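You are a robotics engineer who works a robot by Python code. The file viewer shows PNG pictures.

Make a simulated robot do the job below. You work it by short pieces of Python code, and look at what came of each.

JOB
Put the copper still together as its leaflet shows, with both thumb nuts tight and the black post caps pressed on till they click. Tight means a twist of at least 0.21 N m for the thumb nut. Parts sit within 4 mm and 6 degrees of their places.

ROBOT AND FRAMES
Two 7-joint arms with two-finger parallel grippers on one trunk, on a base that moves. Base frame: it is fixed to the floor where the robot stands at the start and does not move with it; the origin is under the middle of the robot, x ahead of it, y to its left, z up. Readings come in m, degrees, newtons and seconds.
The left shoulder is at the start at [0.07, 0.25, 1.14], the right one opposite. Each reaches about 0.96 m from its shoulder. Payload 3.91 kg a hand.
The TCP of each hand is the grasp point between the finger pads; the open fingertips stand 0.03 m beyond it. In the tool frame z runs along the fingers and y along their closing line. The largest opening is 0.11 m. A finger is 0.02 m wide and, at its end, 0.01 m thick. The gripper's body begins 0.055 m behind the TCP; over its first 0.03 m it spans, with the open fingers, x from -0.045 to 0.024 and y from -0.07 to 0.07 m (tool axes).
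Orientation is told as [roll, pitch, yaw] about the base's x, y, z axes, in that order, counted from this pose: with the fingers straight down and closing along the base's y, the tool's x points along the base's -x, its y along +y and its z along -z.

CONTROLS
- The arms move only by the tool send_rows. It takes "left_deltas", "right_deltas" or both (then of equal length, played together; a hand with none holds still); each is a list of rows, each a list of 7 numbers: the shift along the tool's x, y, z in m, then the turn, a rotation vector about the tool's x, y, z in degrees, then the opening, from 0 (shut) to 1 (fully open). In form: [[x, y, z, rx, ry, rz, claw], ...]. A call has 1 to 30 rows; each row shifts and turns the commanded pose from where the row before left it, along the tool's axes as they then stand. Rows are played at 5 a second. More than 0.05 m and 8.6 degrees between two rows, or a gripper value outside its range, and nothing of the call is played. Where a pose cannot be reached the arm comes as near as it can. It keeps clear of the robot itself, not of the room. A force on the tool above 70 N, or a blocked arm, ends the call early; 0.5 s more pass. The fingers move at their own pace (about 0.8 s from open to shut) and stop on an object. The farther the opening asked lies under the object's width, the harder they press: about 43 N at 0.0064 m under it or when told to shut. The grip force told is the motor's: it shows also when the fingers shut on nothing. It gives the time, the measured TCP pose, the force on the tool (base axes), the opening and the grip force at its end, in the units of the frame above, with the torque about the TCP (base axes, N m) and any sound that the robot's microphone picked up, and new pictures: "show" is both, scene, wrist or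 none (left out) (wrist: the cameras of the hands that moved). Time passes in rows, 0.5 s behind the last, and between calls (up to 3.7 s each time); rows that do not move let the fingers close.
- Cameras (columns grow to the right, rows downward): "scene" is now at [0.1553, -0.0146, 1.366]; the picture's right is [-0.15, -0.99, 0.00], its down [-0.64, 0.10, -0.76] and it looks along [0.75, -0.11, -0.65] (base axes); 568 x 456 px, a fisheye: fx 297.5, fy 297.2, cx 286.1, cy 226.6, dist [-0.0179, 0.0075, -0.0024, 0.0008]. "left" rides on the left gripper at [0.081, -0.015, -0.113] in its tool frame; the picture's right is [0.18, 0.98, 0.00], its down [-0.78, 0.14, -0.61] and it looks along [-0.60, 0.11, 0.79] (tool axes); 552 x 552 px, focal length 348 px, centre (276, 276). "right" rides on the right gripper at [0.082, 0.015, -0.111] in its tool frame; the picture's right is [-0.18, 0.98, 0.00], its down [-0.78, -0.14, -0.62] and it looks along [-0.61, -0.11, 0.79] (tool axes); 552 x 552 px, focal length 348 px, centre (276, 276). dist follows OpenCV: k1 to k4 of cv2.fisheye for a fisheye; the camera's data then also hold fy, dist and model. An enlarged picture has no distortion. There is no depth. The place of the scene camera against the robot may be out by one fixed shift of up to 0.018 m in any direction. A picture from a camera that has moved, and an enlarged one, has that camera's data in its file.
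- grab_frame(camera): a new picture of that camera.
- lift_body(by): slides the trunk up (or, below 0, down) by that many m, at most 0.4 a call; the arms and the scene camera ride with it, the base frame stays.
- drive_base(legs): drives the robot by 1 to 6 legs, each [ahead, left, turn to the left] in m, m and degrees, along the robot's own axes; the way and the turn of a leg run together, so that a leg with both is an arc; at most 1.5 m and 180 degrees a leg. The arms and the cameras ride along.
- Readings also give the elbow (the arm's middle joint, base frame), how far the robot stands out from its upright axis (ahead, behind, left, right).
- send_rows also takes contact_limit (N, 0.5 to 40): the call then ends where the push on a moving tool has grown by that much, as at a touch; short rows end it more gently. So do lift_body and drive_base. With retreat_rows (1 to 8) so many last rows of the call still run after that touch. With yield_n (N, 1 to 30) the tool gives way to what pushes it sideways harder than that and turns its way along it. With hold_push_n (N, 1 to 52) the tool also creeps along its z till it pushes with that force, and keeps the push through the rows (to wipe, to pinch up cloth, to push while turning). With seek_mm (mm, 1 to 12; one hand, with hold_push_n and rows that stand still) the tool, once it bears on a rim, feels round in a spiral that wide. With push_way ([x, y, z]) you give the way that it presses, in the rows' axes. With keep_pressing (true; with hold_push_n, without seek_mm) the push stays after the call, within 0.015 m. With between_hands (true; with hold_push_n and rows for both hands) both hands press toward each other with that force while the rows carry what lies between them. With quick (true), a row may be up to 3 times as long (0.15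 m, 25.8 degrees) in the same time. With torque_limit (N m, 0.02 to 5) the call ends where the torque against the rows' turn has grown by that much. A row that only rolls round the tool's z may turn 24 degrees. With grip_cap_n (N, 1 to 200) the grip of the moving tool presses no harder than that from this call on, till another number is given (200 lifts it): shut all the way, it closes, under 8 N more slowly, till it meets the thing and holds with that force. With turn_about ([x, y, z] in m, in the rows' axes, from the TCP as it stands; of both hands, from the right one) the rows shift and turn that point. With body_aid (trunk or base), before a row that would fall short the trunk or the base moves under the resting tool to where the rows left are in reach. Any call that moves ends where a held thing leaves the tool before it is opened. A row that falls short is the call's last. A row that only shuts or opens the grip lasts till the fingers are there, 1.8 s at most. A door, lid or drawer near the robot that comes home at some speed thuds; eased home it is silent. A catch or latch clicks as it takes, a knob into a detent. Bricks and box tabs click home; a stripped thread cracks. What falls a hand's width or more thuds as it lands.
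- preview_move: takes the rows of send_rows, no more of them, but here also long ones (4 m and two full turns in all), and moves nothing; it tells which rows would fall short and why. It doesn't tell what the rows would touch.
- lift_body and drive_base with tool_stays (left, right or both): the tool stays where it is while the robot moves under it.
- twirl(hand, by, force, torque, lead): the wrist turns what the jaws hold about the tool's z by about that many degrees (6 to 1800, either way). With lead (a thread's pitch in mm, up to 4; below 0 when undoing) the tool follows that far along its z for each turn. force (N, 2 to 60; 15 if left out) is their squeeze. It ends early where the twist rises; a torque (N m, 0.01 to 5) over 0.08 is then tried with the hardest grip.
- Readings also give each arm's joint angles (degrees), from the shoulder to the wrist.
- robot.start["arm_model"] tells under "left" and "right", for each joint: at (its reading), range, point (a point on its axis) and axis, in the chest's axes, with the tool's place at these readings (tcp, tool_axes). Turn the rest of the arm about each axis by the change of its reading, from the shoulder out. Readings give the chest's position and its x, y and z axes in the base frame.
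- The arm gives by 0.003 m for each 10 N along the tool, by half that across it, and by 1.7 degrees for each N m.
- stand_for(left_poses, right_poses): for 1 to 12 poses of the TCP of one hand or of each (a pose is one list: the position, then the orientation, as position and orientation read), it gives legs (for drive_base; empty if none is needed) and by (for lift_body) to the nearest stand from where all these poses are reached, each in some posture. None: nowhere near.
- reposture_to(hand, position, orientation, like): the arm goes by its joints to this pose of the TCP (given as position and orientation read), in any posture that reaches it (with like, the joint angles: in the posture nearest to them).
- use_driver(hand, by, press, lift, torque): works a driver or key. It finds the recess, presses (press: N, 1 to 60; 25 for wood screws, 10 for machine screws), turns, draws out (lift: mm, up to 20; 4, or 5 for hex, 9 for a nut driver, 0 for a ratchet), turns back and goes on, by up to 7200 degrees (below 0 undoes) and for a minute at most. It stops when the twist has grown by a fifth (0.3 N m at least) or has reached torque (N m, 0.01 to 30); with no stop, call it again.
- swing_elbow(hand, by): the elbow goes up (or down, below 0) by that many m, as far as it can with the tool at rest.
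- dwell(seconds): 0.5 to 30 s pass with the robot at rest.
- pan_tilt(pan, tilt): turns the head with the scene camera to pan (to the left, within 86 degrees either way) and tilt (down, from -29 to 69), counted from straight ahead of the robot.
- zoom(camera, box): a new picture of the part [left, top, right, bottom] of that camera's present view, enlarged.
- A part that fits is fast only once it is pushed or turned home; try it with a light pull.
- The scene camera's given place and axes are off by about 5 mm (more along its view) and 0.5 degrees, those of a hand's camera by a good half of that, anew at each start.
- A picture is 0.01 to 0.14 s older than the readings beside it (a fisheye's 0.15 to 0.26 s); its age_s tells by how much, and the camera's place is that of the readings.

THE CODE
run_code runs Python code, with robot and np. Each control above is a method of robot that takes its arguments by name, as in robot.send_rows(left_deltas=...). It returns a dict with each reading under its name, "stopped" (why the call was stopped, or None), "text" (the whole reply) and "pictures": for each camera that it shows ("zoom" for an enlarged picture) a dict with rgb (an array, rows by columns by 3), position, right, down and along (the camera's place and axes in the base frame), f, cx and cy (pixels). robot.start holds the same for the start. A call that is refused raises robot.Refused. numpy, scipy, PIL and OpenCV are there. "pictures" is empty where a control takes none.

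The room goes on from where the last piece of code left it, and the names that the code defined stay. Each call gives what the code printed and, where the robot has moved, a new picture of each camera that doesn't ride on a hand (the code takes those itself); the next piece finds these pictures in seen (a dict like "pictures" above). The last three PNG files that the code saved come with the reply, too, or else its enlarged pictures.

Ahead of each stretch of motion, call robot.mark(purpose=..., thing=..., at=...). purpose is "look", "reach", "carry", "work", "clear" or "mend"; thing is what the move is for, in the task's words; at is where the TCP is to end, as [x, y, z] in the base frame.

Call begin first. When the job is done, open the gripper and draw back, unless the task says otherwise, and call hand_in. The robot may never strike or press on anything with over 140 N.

Request:
begin()

```text
The code runs in /workdir/runs/start0.
clock: 0.0
left_position: [0.5475, 0.2338, 1.1387]
left_orientation: [0.0, 0.0, -0.1]
left_contact_force: [0.0, -0.2, 0.7]
left_torque: [-0.01, 0.0, -0.01]
left_opening: 0.1098
left_finger_force: 0.0
left_joint angles: [94.1, 44.4, -66.0, 103.3, -80.3, 115.2, -118.3]
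left_elbow: [0.3666, 0.5189, 1.1697]
right_position: [0.397, -0.1499, 1.0681]
right_orientation: [-0.1, 0.1, 0.0]
right_contact_force: [0.2, -0.3, 0.0]
right_torque: [-0.01, 0.01, -0.04]
right_opening: 0.1099
right_finger_force: 0.0
right_joint angles: [101.8, 44.2, -80.7, 130.8, 107.9, -97.5, 88.4]
right_elbow: [0.3604, -0.5138, 1.2062]
trunk travel left (down, up): [-0.575, 0.365]
robot x, y, heading: [-0.001, 0.0009, 0.1]
stands out: [0.602, 0.29, 0.6, 0.588]
chest position: [0.0049, 0.0007, 1.1402]
chest axes: [[1.0, 0.0, -0.0037], [0.0, 1.0, -0.0002], [0.0037, 0.0002, 1.0]]
head pan, tilt: [-8.5, 40.3]
at 0 s; pictures: scene
```

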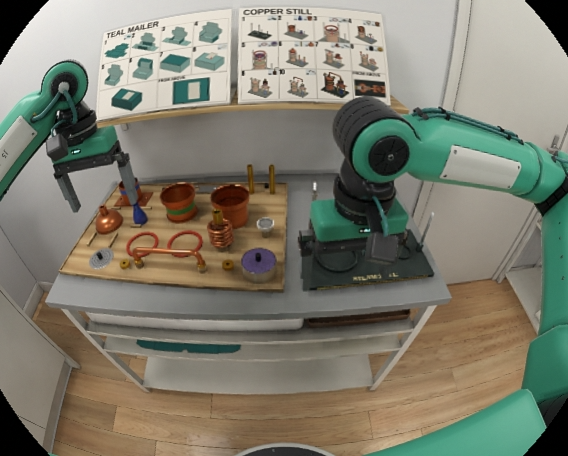

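```python
from PIL import Image
import json
print(robot.start.keys())
print(robot.start['arm_model'])
def sv(p,name,scale=1):
    im=Image.fromarray(p['rgb'])
    if scale!=1: im=im.resize((int(im.width*scale),int(im.height*scale)),Image.LANCZOS)
    im.save(name)
r=robot.zoom(camera='scene',box=[232,0,398,110]); print(r['text']); p=r['pictures']['zoom']; print({k:v for k,v in p.items() if k!='rgb'},p['rgb'].shape); sv(p,'leaf.png')
r=robot.zoom(camera='scene',box=[55,155,295,300]); sv(r['pictures']['zoom'],'parts.png')
import os; print(os.getcwd(), os.listdir('.'))
```

```text
dict_keys(['stopped', 'text', 'clock', 'left_position', 'left_orientation', 'left_contact_force', 'left_torque', 'left_opening', 'left_finger_force', 'left_joint angles', 'left_elbow', 'right_position', 'right_orientation', 'right_contact_force', 'right_torque', 'right_opening', 'right_finger_force', 'right_joint angles', 'right_elbow', 'trunk travel left (down, up)', 'robot x, y, heading', 'stands out', 'chest position', 'chest axes', 'head pan, tilt', 'pictures', 'arm_model'])
{'left': {'at': [94.13, 44.37, -65.99, 103.3, -80.34, 115.22, -118.26], 'range': [[-66.0, 170.0], [-23.0, 147.0], [-147.0, 147.0], [2.0, 144.0], [-164.0, 164.0], [-115.0, 115.0], [-172.0, 172.0]], 'point': [[0.0657, 0.1742, 0.0006], [0.0657, 0.2498, 0.0006], [0.1513, 0.3337, 0.0071], [0.363, 0.5165, 0.0314], [0.43, 0.4328, 0.0854], [0.5372, 0.2324, 0.1934], [0.5376, 0.2324, 0.1384]], 'axis': [[0.0, -1.0, -0.0002], [-0.0757, -0.0002, 0.9971], [-0.7128, -0.6993, -0.0542], [0.3529, -0.2907, -0.8893], [-0.4258, 0.7964, -0.4293], [0.8806, 0.4739, 0.0058], [-0.0068, 0.0005, 1.0]], 'slides': [False, False, False, False, False, False, False], 'tcp': [0.5385, 0.2323, 0.0034], 'tool_axes': [[-1.0, -0.0004, -0.0068], [-0.0004, 1.0,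 -0.0005], [0.0068, -0.0005, -1.0]]}, 'right': {'at': [101.81, 44.23, -80.75, 130.78, 107.87, -97.48, 88.42], 'range': [[-66.0, 170.0], [-23.0, 147.0], [-147.0, 147.0], [2.0, 144.0], [-164.0, 164.0], [-115.0, 115.0], [-172.0, 172.0]], 'point': [[0.0657, -0.1746, 0.0006], [0.0657, -0.2502, 0.0005], [0.1498, -0.3339, 0.0184], [0.3589, -0.515, 0.0662], [0.381, -0.399, 0.0878], [0.3877, -0.1497, 0.1206], [0.388, -0.1497, 0.0656]], 'axis': [[0.0, -1.0, -0.0002], [0.2083, 0.0002, -0.9781], [0.7009, -0.6975, 0.1491], [-0.3153, -0.1154, 0.942], [0.0267, 0.9911, 0.1303], [0.9996, -0.0277, 0.0054], [0.0054, 0.0, -1.0]], 'slides': [False, False, False, False, False, False, False], 'tcp': [0.3888, -0.1497, -0.0694], 'tool_axes': [[-1.0, 0.0001, -0.0054], [0.0001, 1.0, 0.0], [0.0054, 0.0, -1.0]]}}
2.56 times; it has an f, cx and cy of its own
{'position': array([ 0.1553, -0.0146,  1.366 ]), 'right': array([-1.470e-01, -9.891e-01,  7.000e-04]), 'down': array([-0.6431,  0.095 , -0.7599]), 'along': array([ 0.7515, -0.1121, -0.6501]), 'f': 760.4, 'cx': 178.1, 'cy': 837.0, 'age_s': 0.182} (568, 568, 3)
/workdir/runs/start0 ['now.json', '.link', 'leaf.png', '.new', 'parts.png', '.mark', '.shown', 'printed.txt', 'pics']
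at 0 s; pictures: leaf.png, parts.png
```

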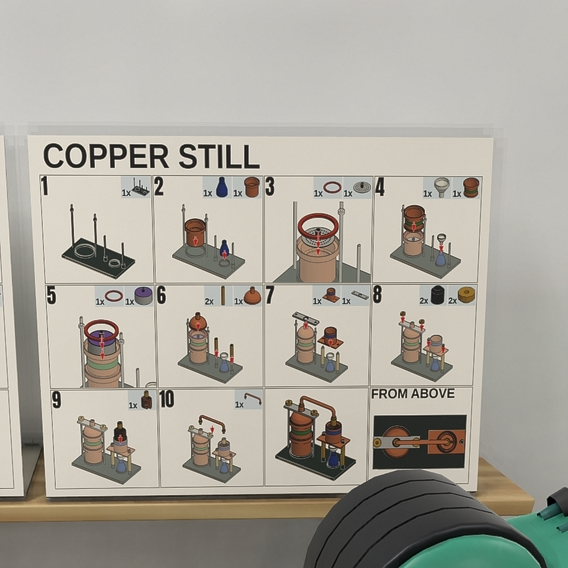

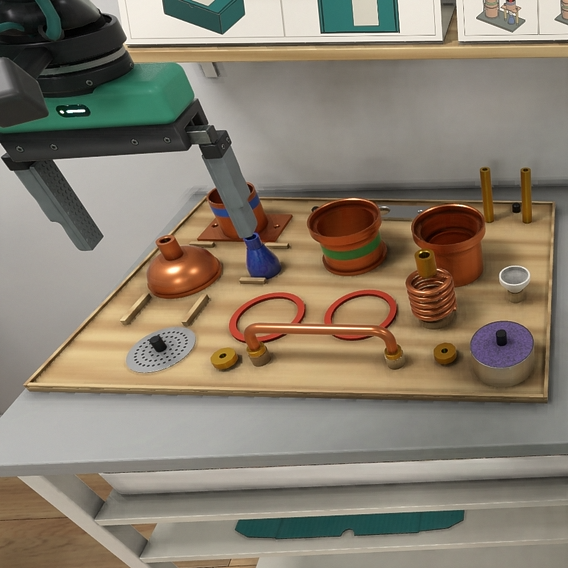

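```python
for i,b in enumerate([[240,14,314,66],[310,14,388,70],[238,44,314,104]]):
    r=robot.zoom(camera='scene',box=b); print(r['text']); sv(r['pictures']['zoom'],f'l{i}.png',2)
```

```text
6.19 times; it has an f, cx and cy of its own
5.37 times; it has an f, cx and cy of its own
6.41 times; it has an f, cx and cy of its own
at 0 s; pictures: l0.png, l1.png, l2.png
```

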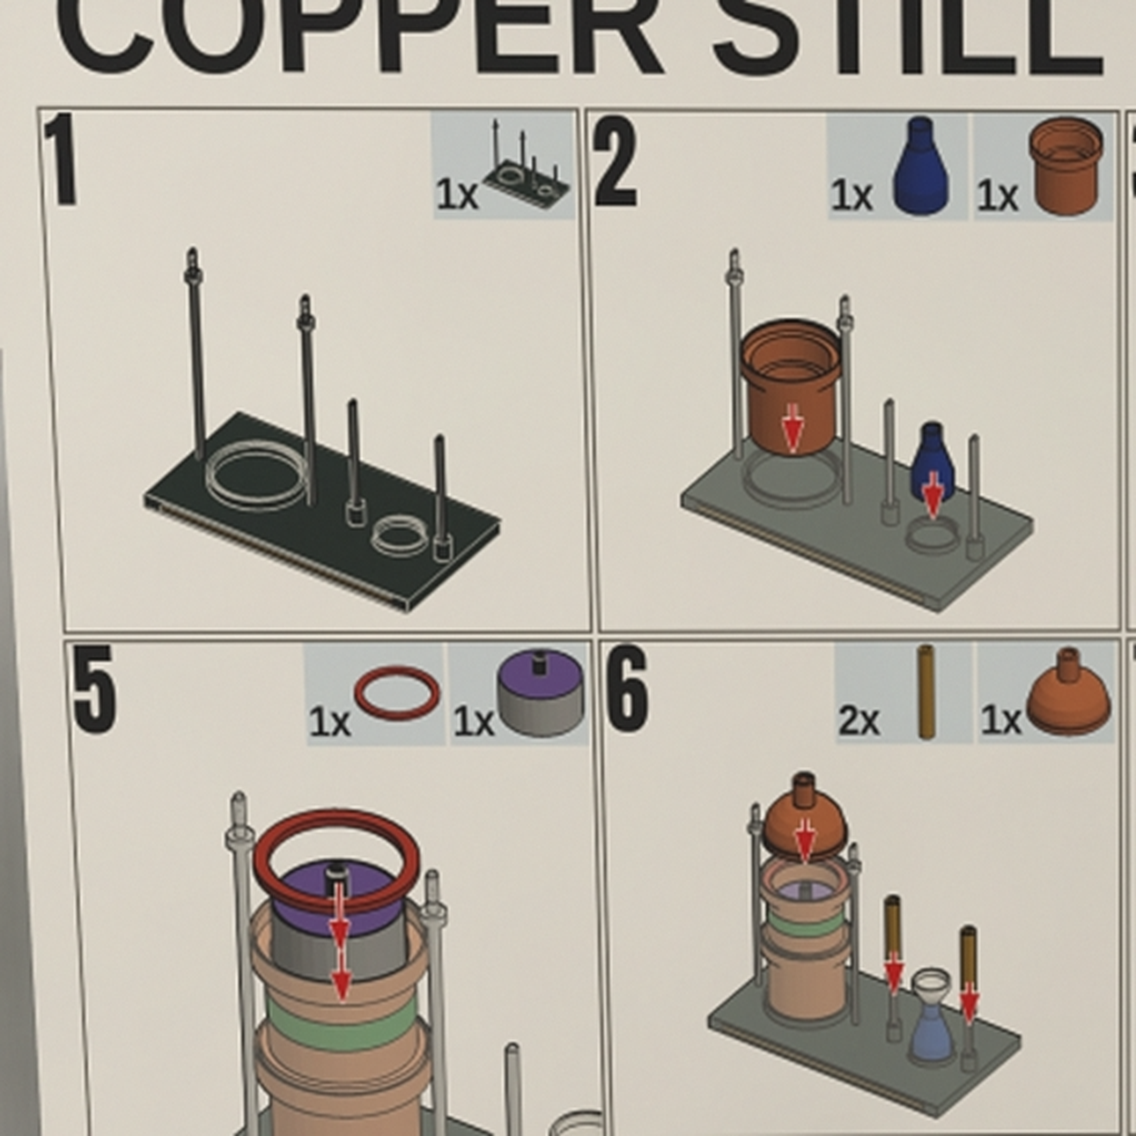

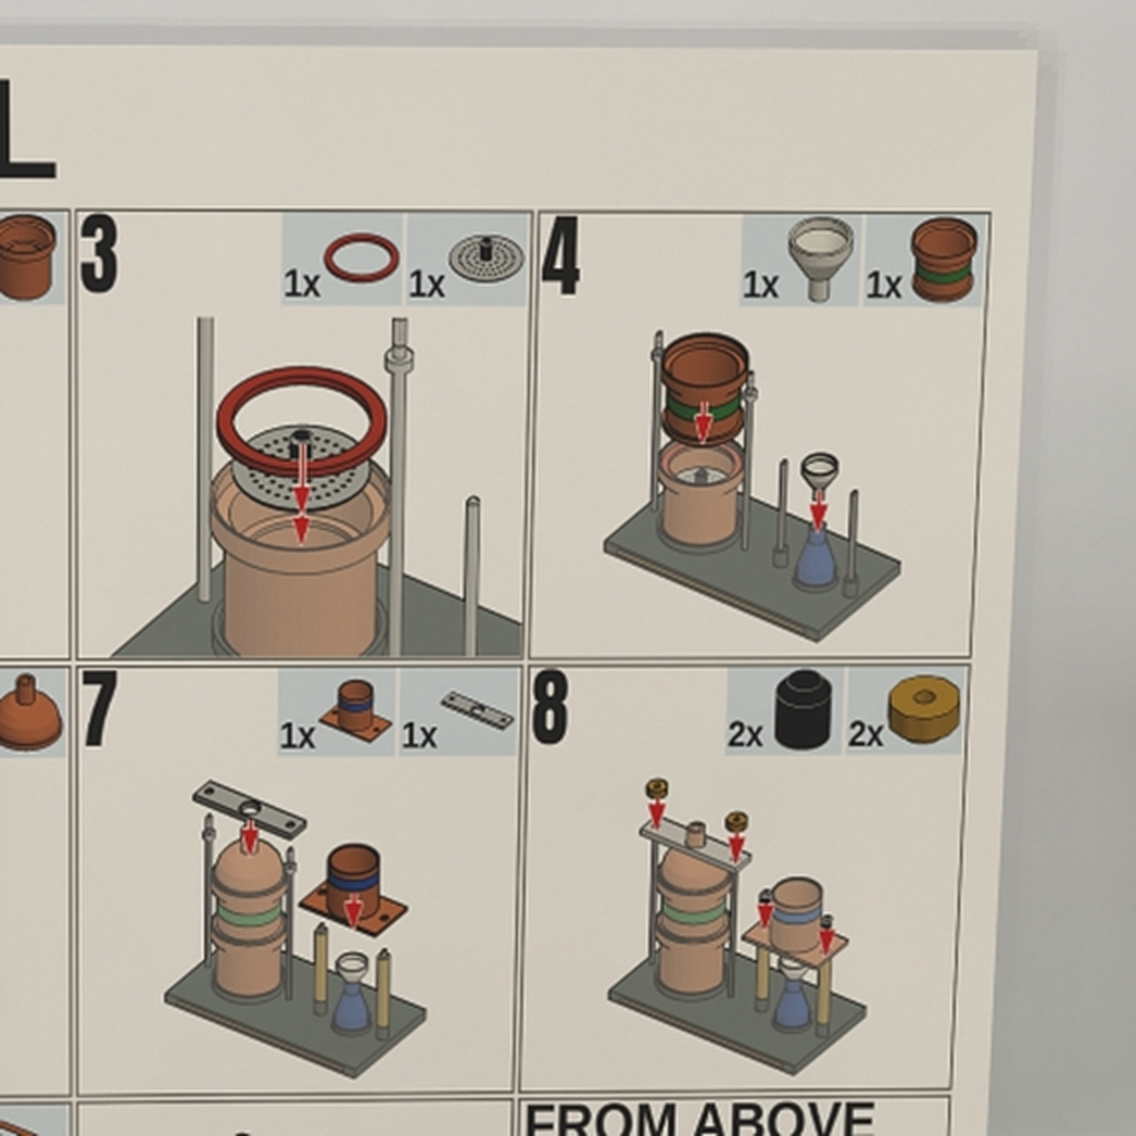

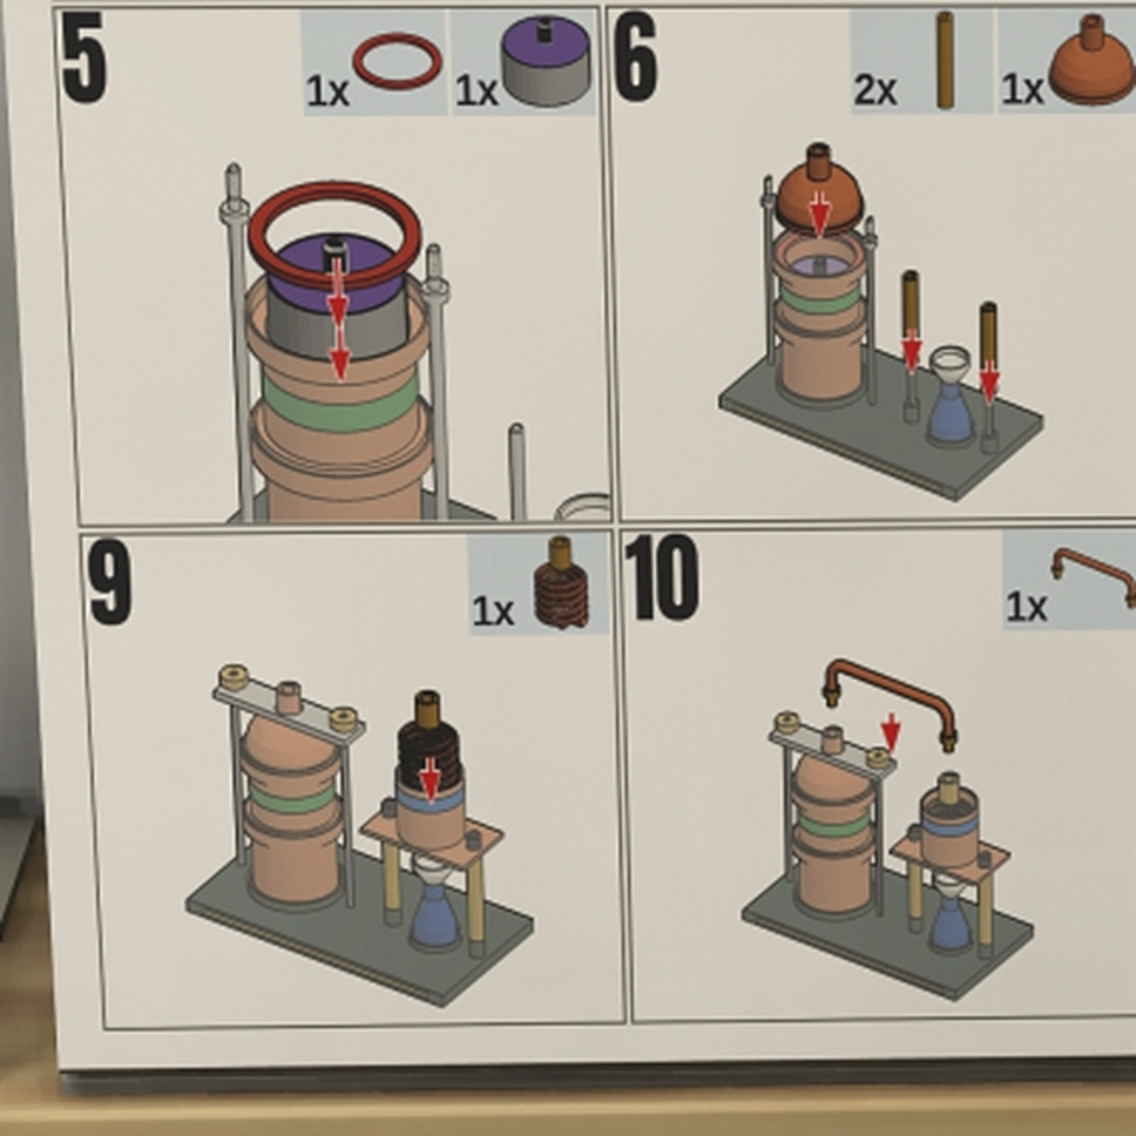

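```python
r=robot.zoom(camera='scene',box=[314,62,392,106]); sv(r['pictures']['zoom'],'l3.png',2)
pl=robot.grab_frame(camera='left'); print(pl['text']); pl=pl['pictures']['left']; sv(pl,'wl.png',2); print({k:v for k,v in pl.items() if k!='rgb'})
pr=robot.grab_frame(camera='right')['pictures']['right']; sv(pr,'wr.png',2); print({k:v for k,v in pr.items() if k!='rgb'})
print({k:v for k,v in robot.start['pictures']['scene'].items() if k!='rgb'})
```

```text
taken
{'position': array([0.4672, 0.219 , 1.2501]), 'right': array([-0.1778,  0.984 ,  0.0013]), 'down': array([0.7761, 0.1395, 0.615 ]), 'along': array([ 0.605 ,  0.1104, -0.7885]), 'f': 347.8, 'cx': 276.0, 'cy': 276.0, 'age_s': 0.028}
{'position': array([ 0.3154, -0.1356,  1.179 ]), 'right': array([ 0.1798,  0.9837, -0.0023]), 'down': array([ 0.7768, -0.1405,  0.6139]), 'along': array([ 0.6036, -0.1122, -0.7894]), 'f': 347.8, 'cx': 276.0, 'cy': 276.0, 'age_s': 0.031}
{'position': array([ 0.1553, -0.0146,  1.366 ]), 'right': array([-1.470e-01, -9.891e-01,  7.000e-04]), 'down': array([-0.6431,  0.095 , -0.7599]), 'along': array([ 0.7515, -0.1121, -0.6501]), 'f': 297.5, 'cx': 286.1, 'cy': 226.6, 'fy': 297.2, 'dist': array([-0.0179,  0.0075, -0.0024,  0.0008]), 'model': 'fisheye', 'age_s': 0.182}
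at 0 s; pictures: l3.png, wl.png, wr.png
```

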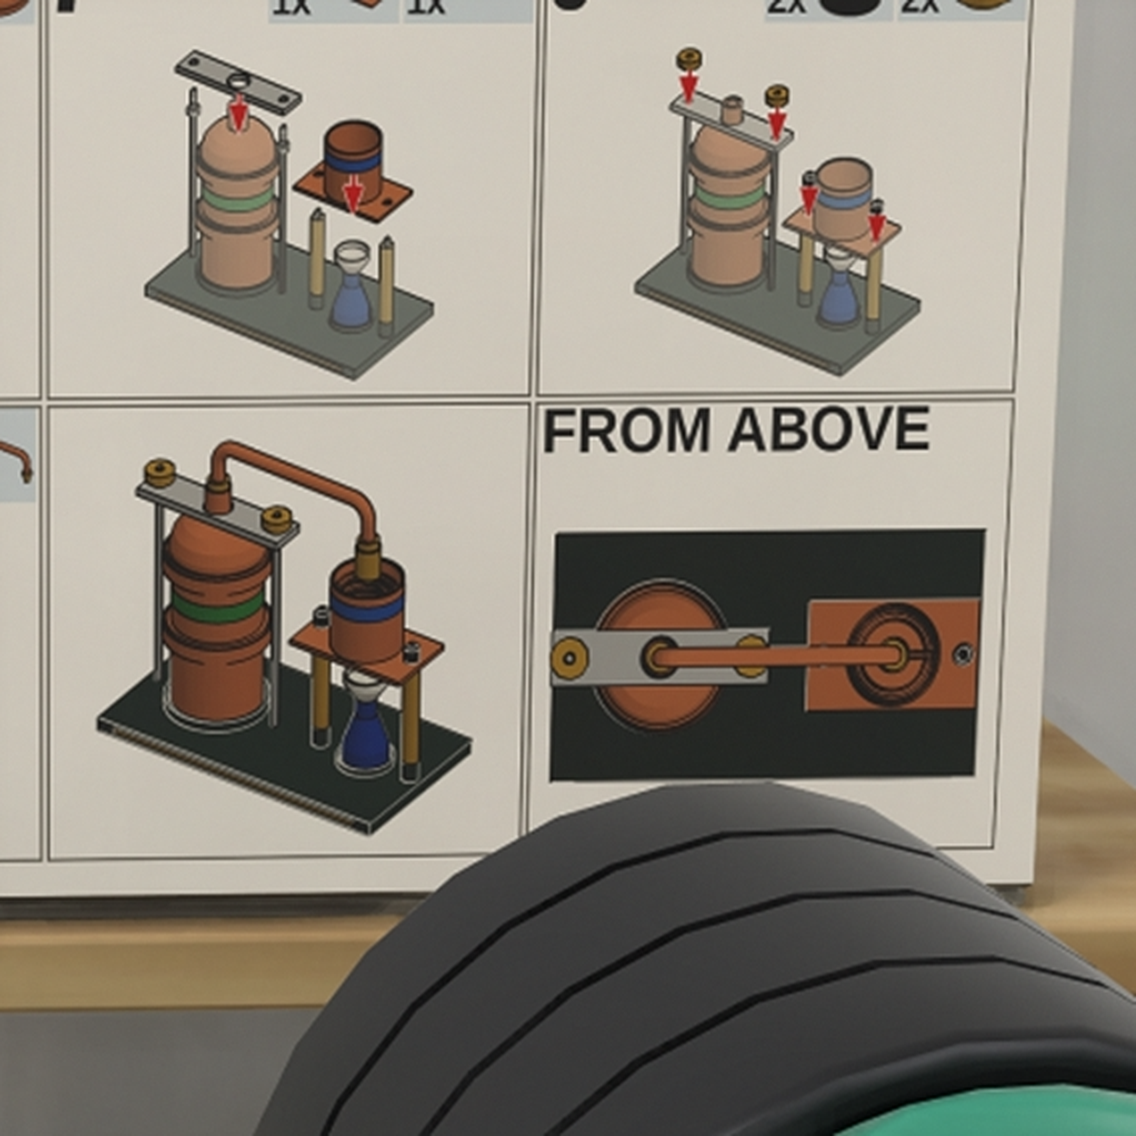

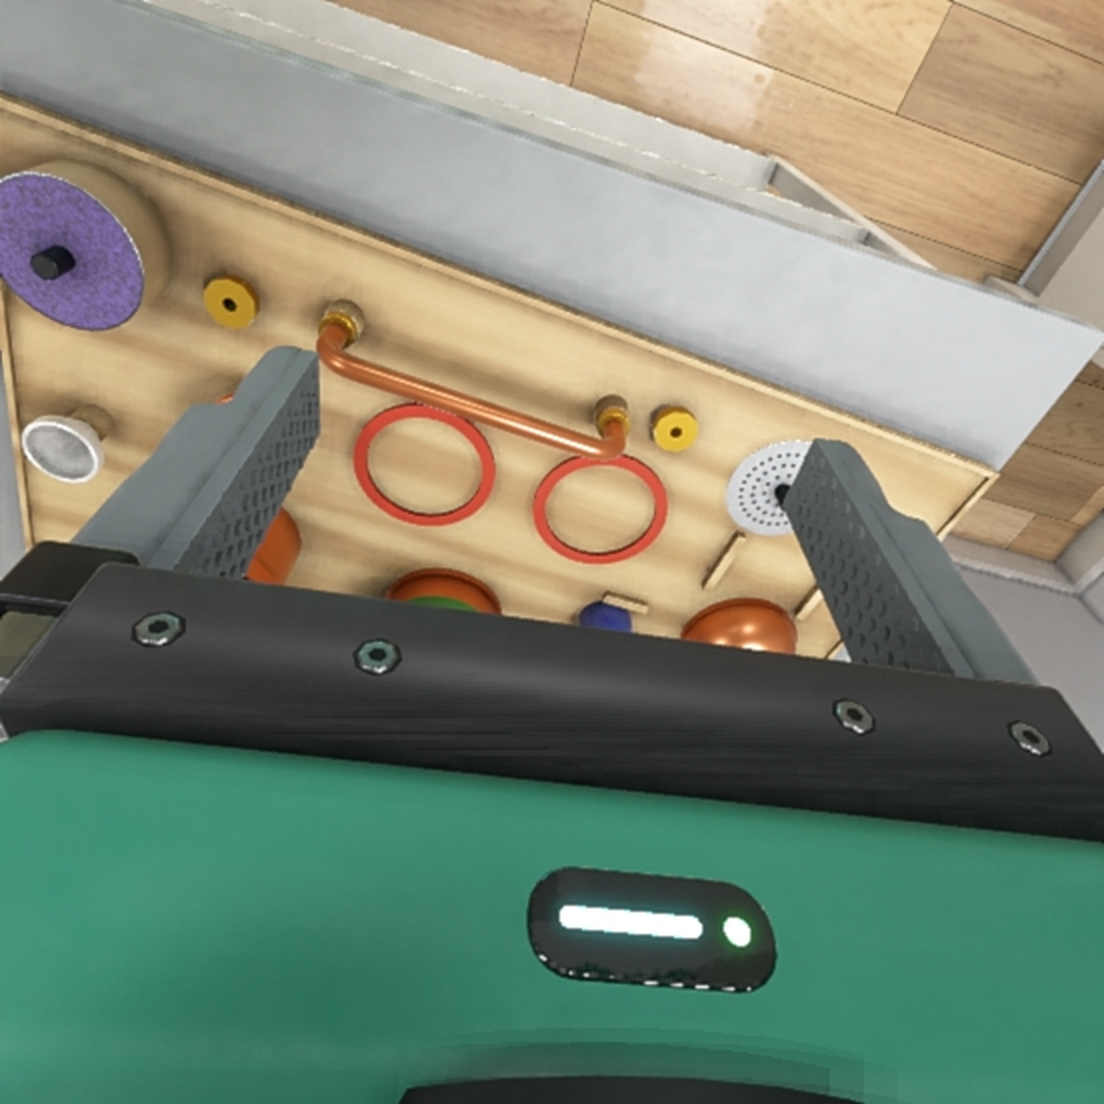

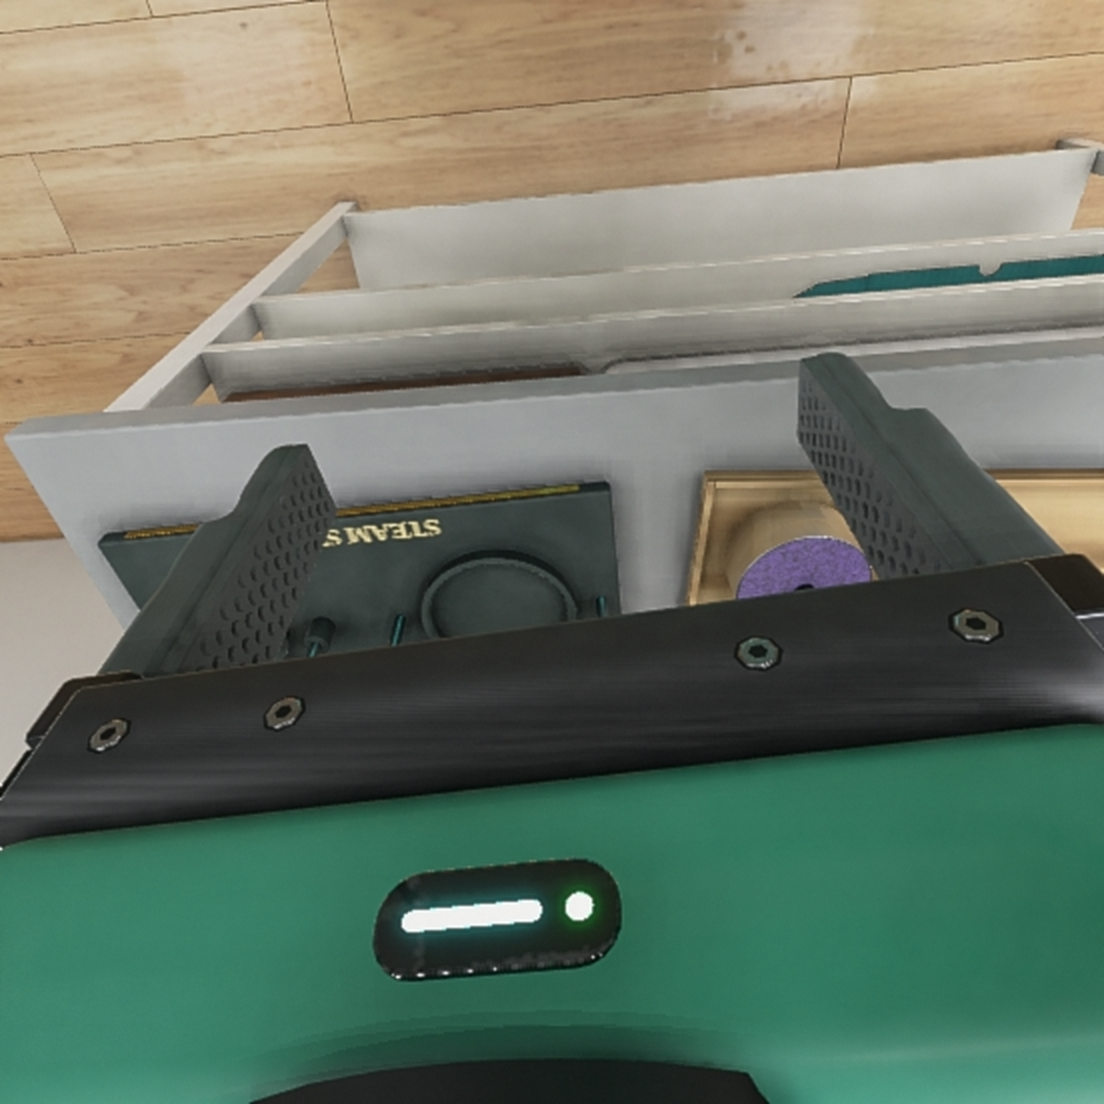

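```python
import cv2
from scipy.spatial.transform import Rotation as Rot
from scipy.optimize import least_squares
from PIL import ImageDraw
np.set_printoptions(precision=4,suppress=True,linewidth=160)
P={}
def ray(p,u,v):
    if p.get('model')=='fisheye':
        K=np.array([[p['f'],0,p['cx']],[0,p['fy'],p['cy']],[0,0,1]])
        x,y=cv2.fisheye.undistortPoints(np.array([[[u,v]]],float),K,np.array(p['dist'],float))[0,0]
    else:
        x=(u-p['cx'])/p['f']; y=(v-p['cy'])/p['f']
    d=np.array(p['right'])*x+np.array(p['down'])*y+np.array(p['along'])
    return np.array(p['position'],float),d/np.linalg.norm(d)
def proj(p,X):
    X=np.asarray(X,float); d=X-p['position']
    z=d@p['along']; x=d@p['right']/z; y=d@p['down']/z
    if p.get('model')=='fisheye':
        r=np.hypot(x,y); th=np.arctan(r); k=p['dist']
        thd=th*(1+k[0]*th**2+k[1]*th**4+k[2]*th**6+k[3]*th**8); s=thd/np.maximum(r,1e-9)
        return np.stack([p['f']*x*s+p['cx'],p['fy']*y*s+p['cy']],-1)
    return np.stack([p['f']*x+p['cx'],p['f']*y+p['cy']],-1)
def onz(p,u,v,z):
    o,d=ray(p,u,v); return o+d*(z-o[2])/d[2]
def tri(*obs):
    A=np.zeros((3,3));b=np.zeros(3);R=[]
    for p,u,v in obs:
        o,d=ray(p,u,v); M=np.eye(3)-np.outer(d,d); A+=M;b+=M@o;R.append((M,o))
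    X=np.linalg.solve(A,b)
    return X,np.array([np.linalg.norm(M@(X-o)) for M,o in R])
def zm(name,cam,box,scale=2):
    r=robot.zoom(camera=cam,box=[float(b) for b in box]); p=r['pictures']['zoom']; P[name]=p; sv(p,name+'.png',scale); return p
def gf(name,cam,scale=2):
    p=robot.grab_frame(camera=cam)['pictures'][cam]; P[name]=p; sv(p,name+'.png',scale); return p
P['wl0']=pl;P['wr0']=pr;P['s0']=robot.start['pictures']['scene']
zm('sA','scene',[70,175,170,275]); zm('sB','scene',[150,160,250,260]); zm('sC','scene',[190,150,290,250])
```

```text
at 0 s; pictures: sA.png, sB.png, sC.png
```

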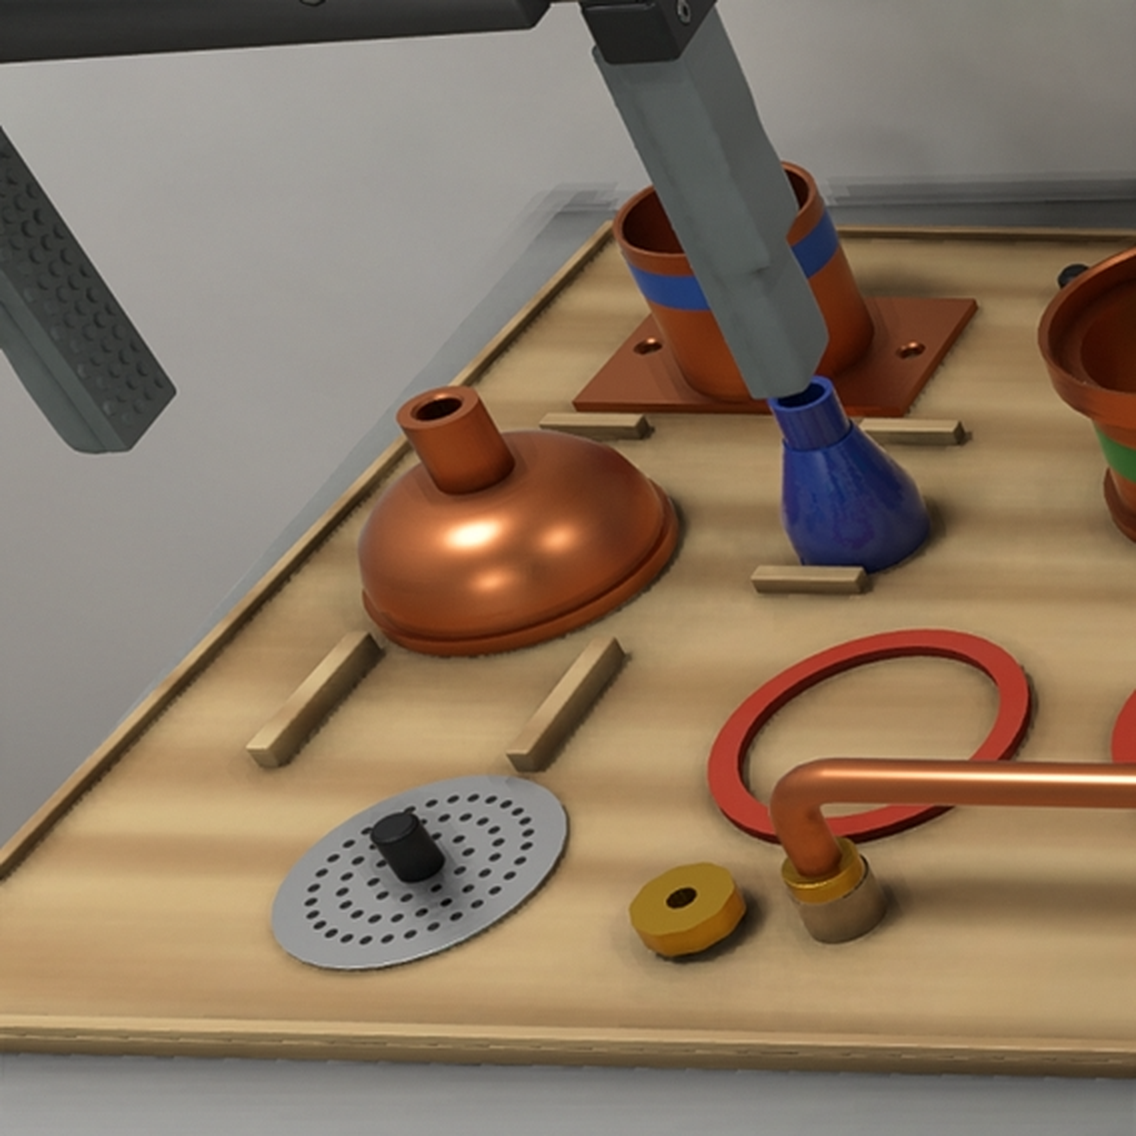

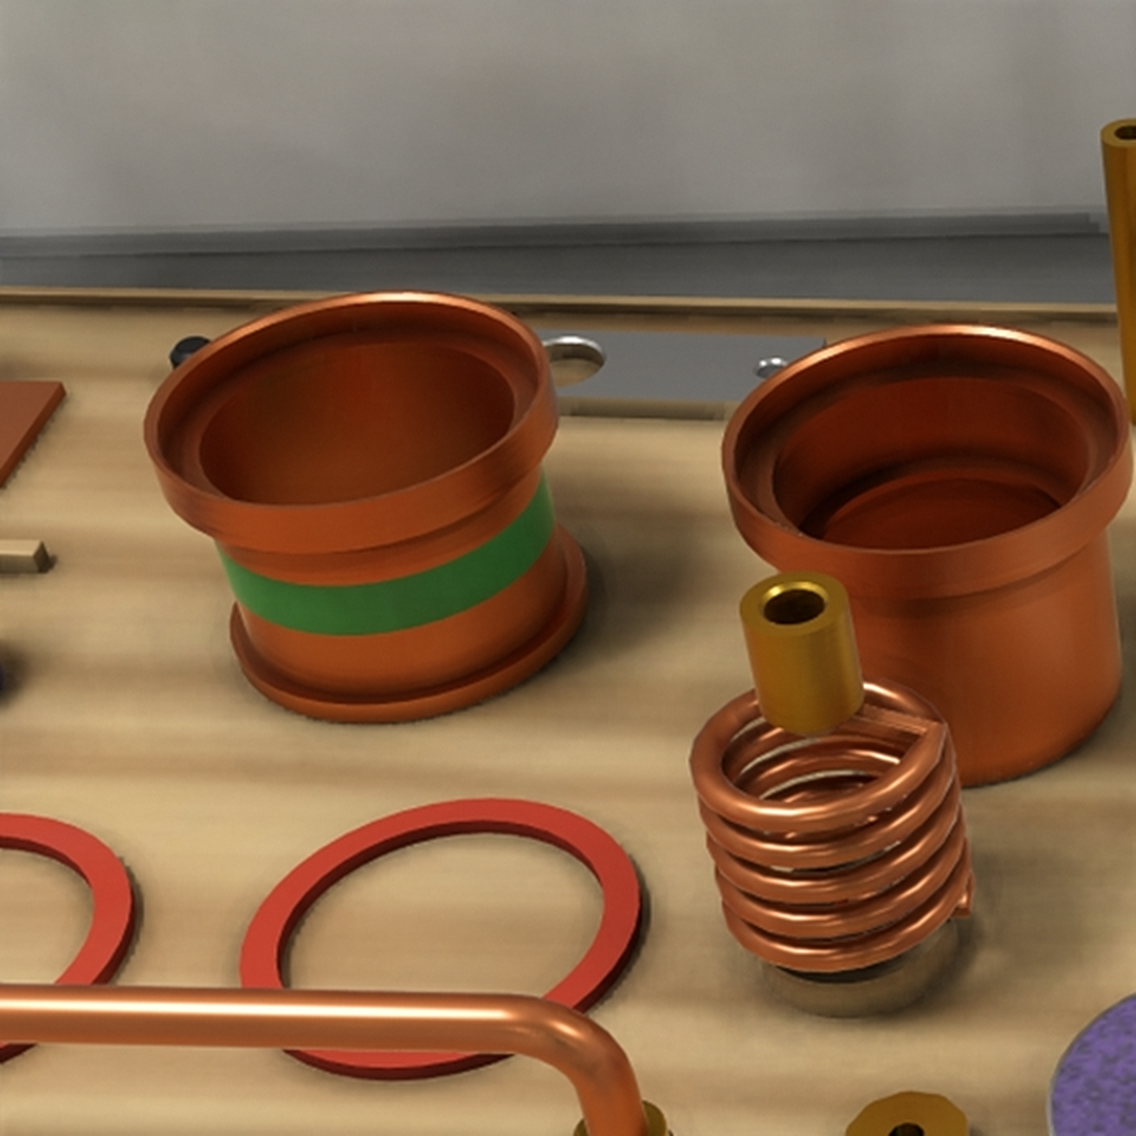

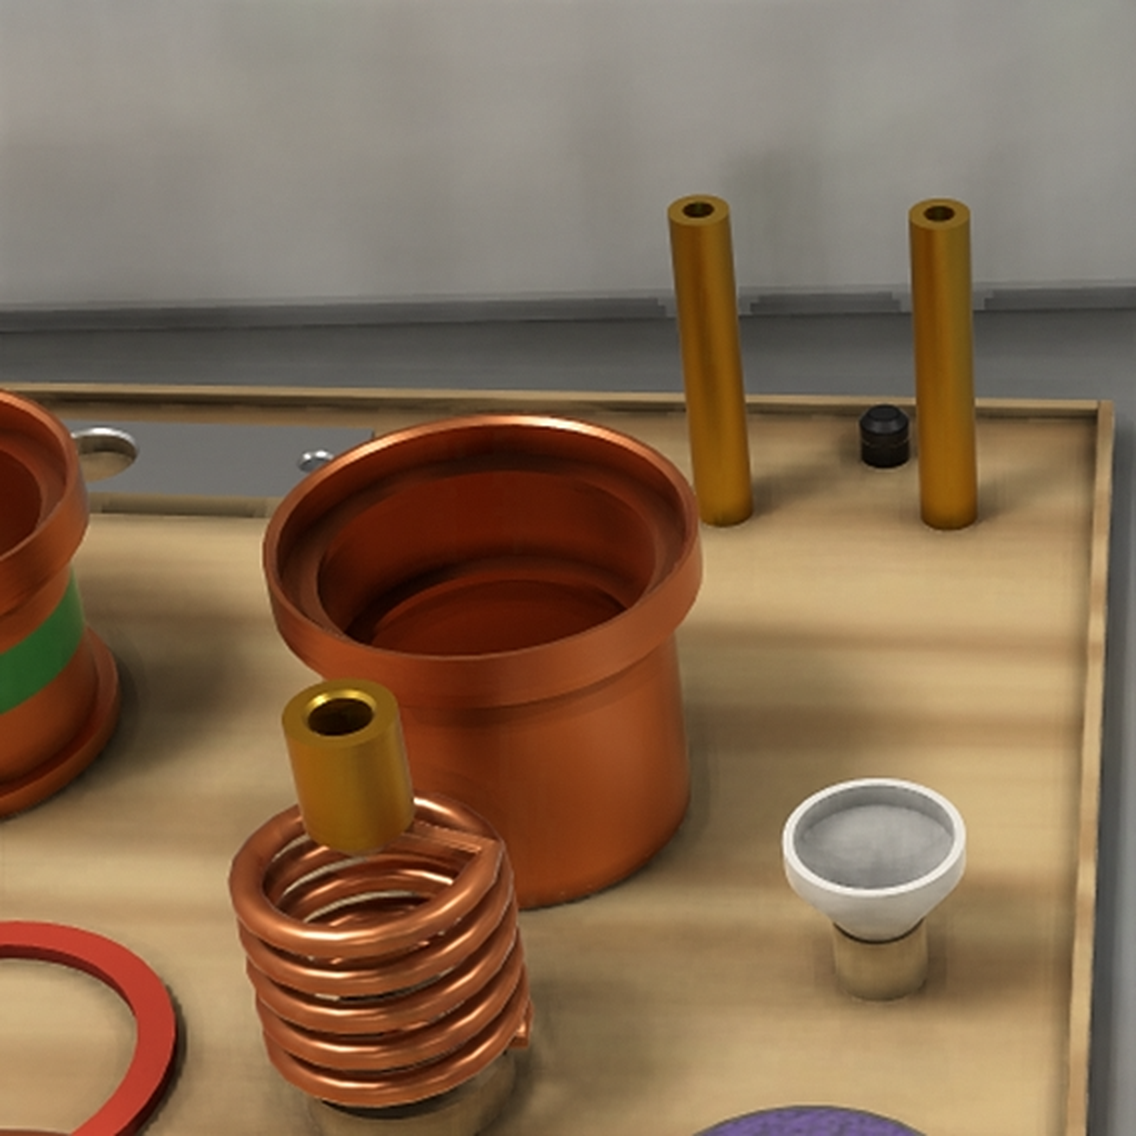

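```python
zm('sD','scene',[110,205,210,305]); zm('sE','scene',[195,205,295,305]); zm('sF','scene',[290,165,450,305])
```

```text
at 0 s; pictures: sD.png, sE.png, sF.png
```

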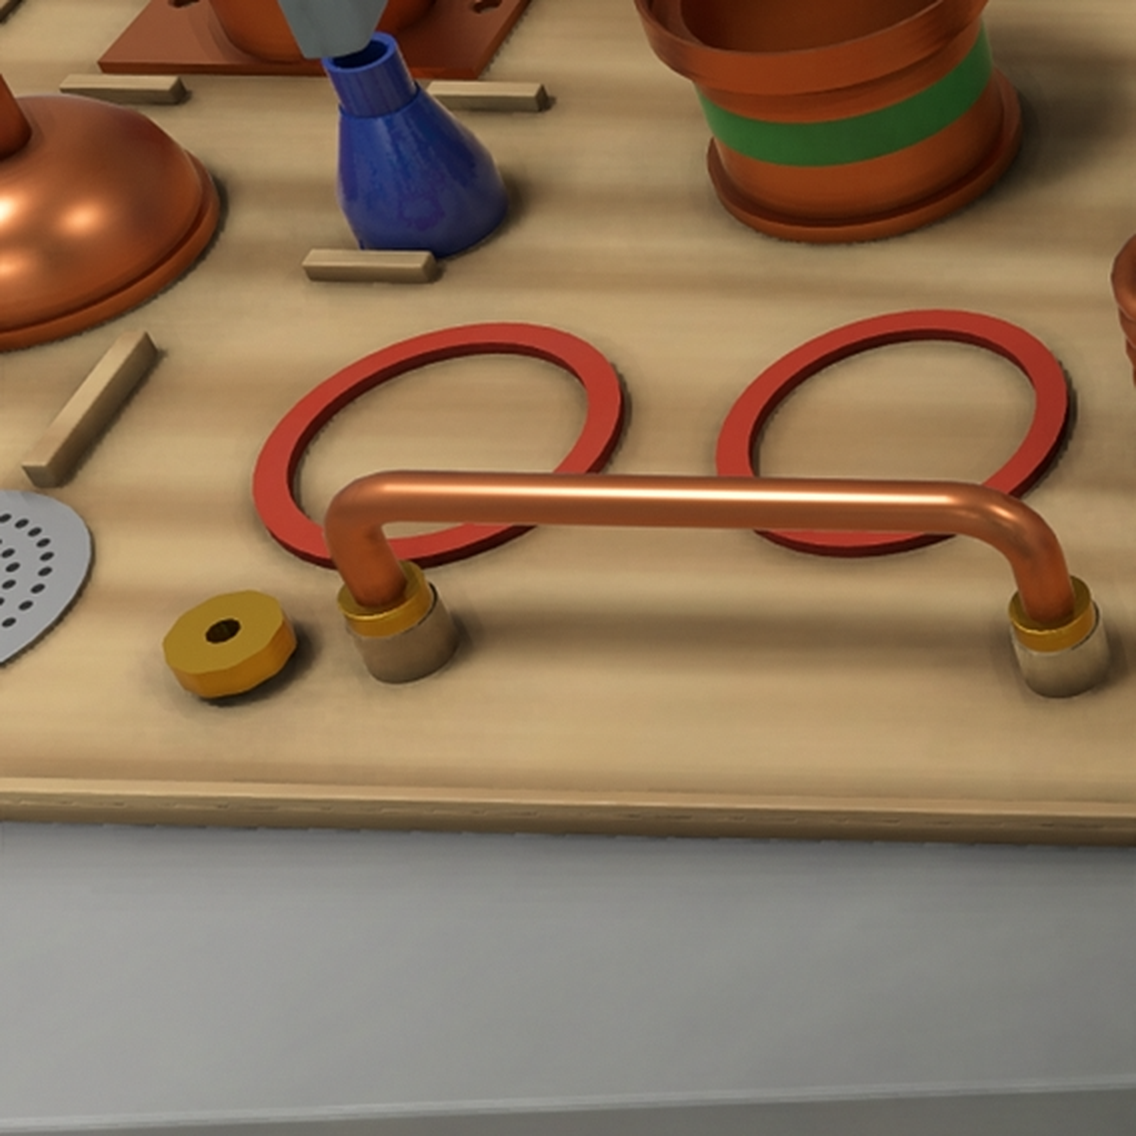

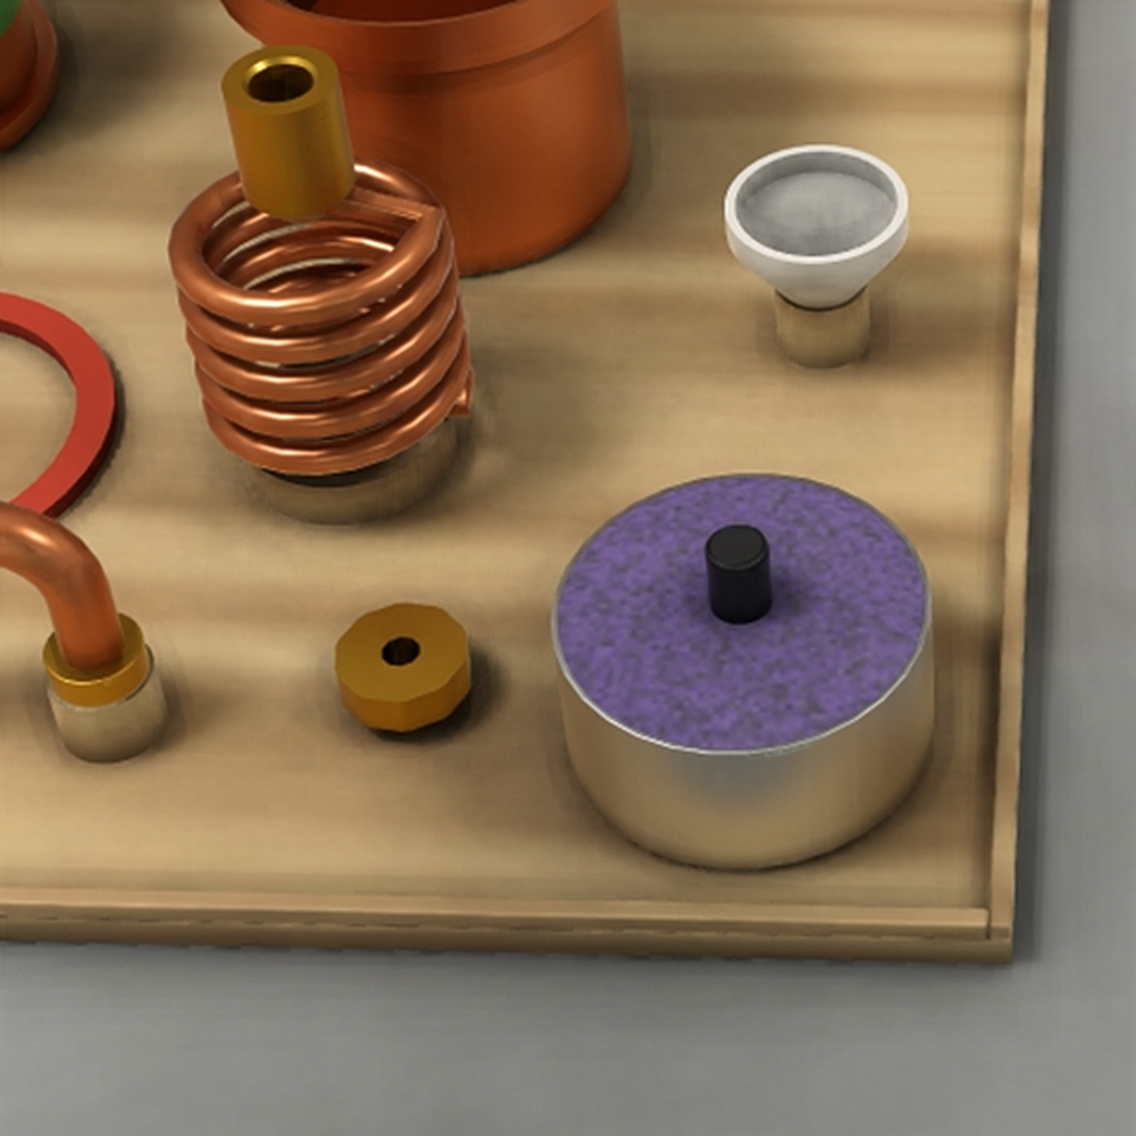

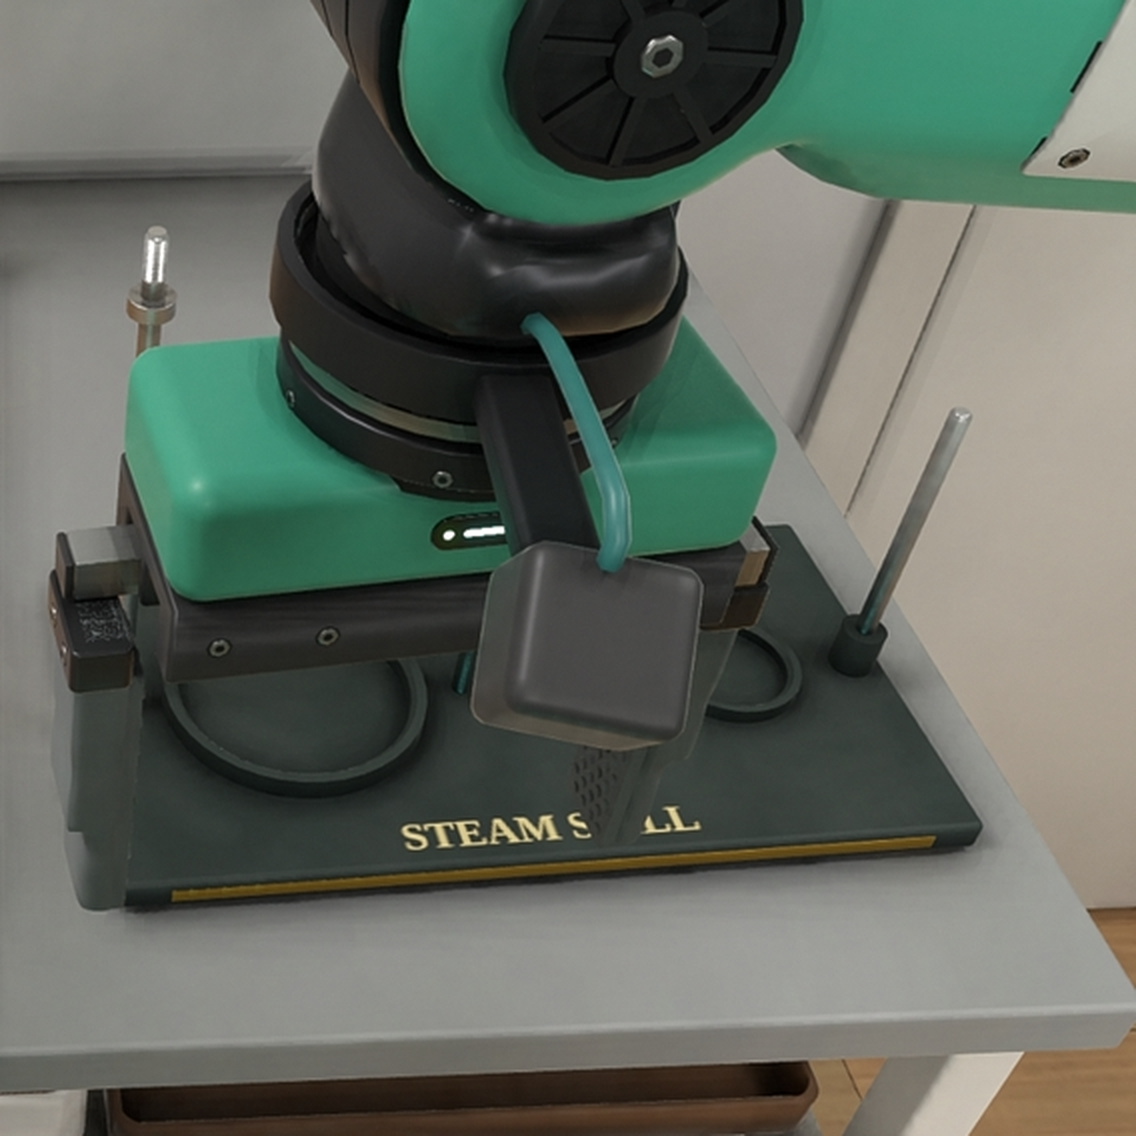

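```python
zm('lA','left',[0,70,200,270]); zm('lB','left',[240,160,440,360]); zm('rA','right',[130,190,330,390])
for a,b in [(('sD',223,629),('wl0',675,432)),(('sE',400,651),('wl0',229,304)),(('sE',737,546),('wl0',45,266)),(('sE',816,205),('wl0',62,450))]:
    print(tri((P[a[0]],a[1]/2,a[2]/2),(P[b[0]],b[1]/2,b[2]/2)))
```

```text
(array([0.6645, 0.3318, 0.8532]), array([0.0035, 0.0035]))
(array([0.6361, 0.0559, 0.8453]), array([0.0049, 0.0049]))
(array([ 0.617 , -0.0183,  0.8855]), array([0.0054, 0.0054]))
(array([ 0.7385, -0.0459,  0.8721]), array([0.0062, 0.0062]))
at 0 s; pictures: lA.png, lB.png, rA.png
```

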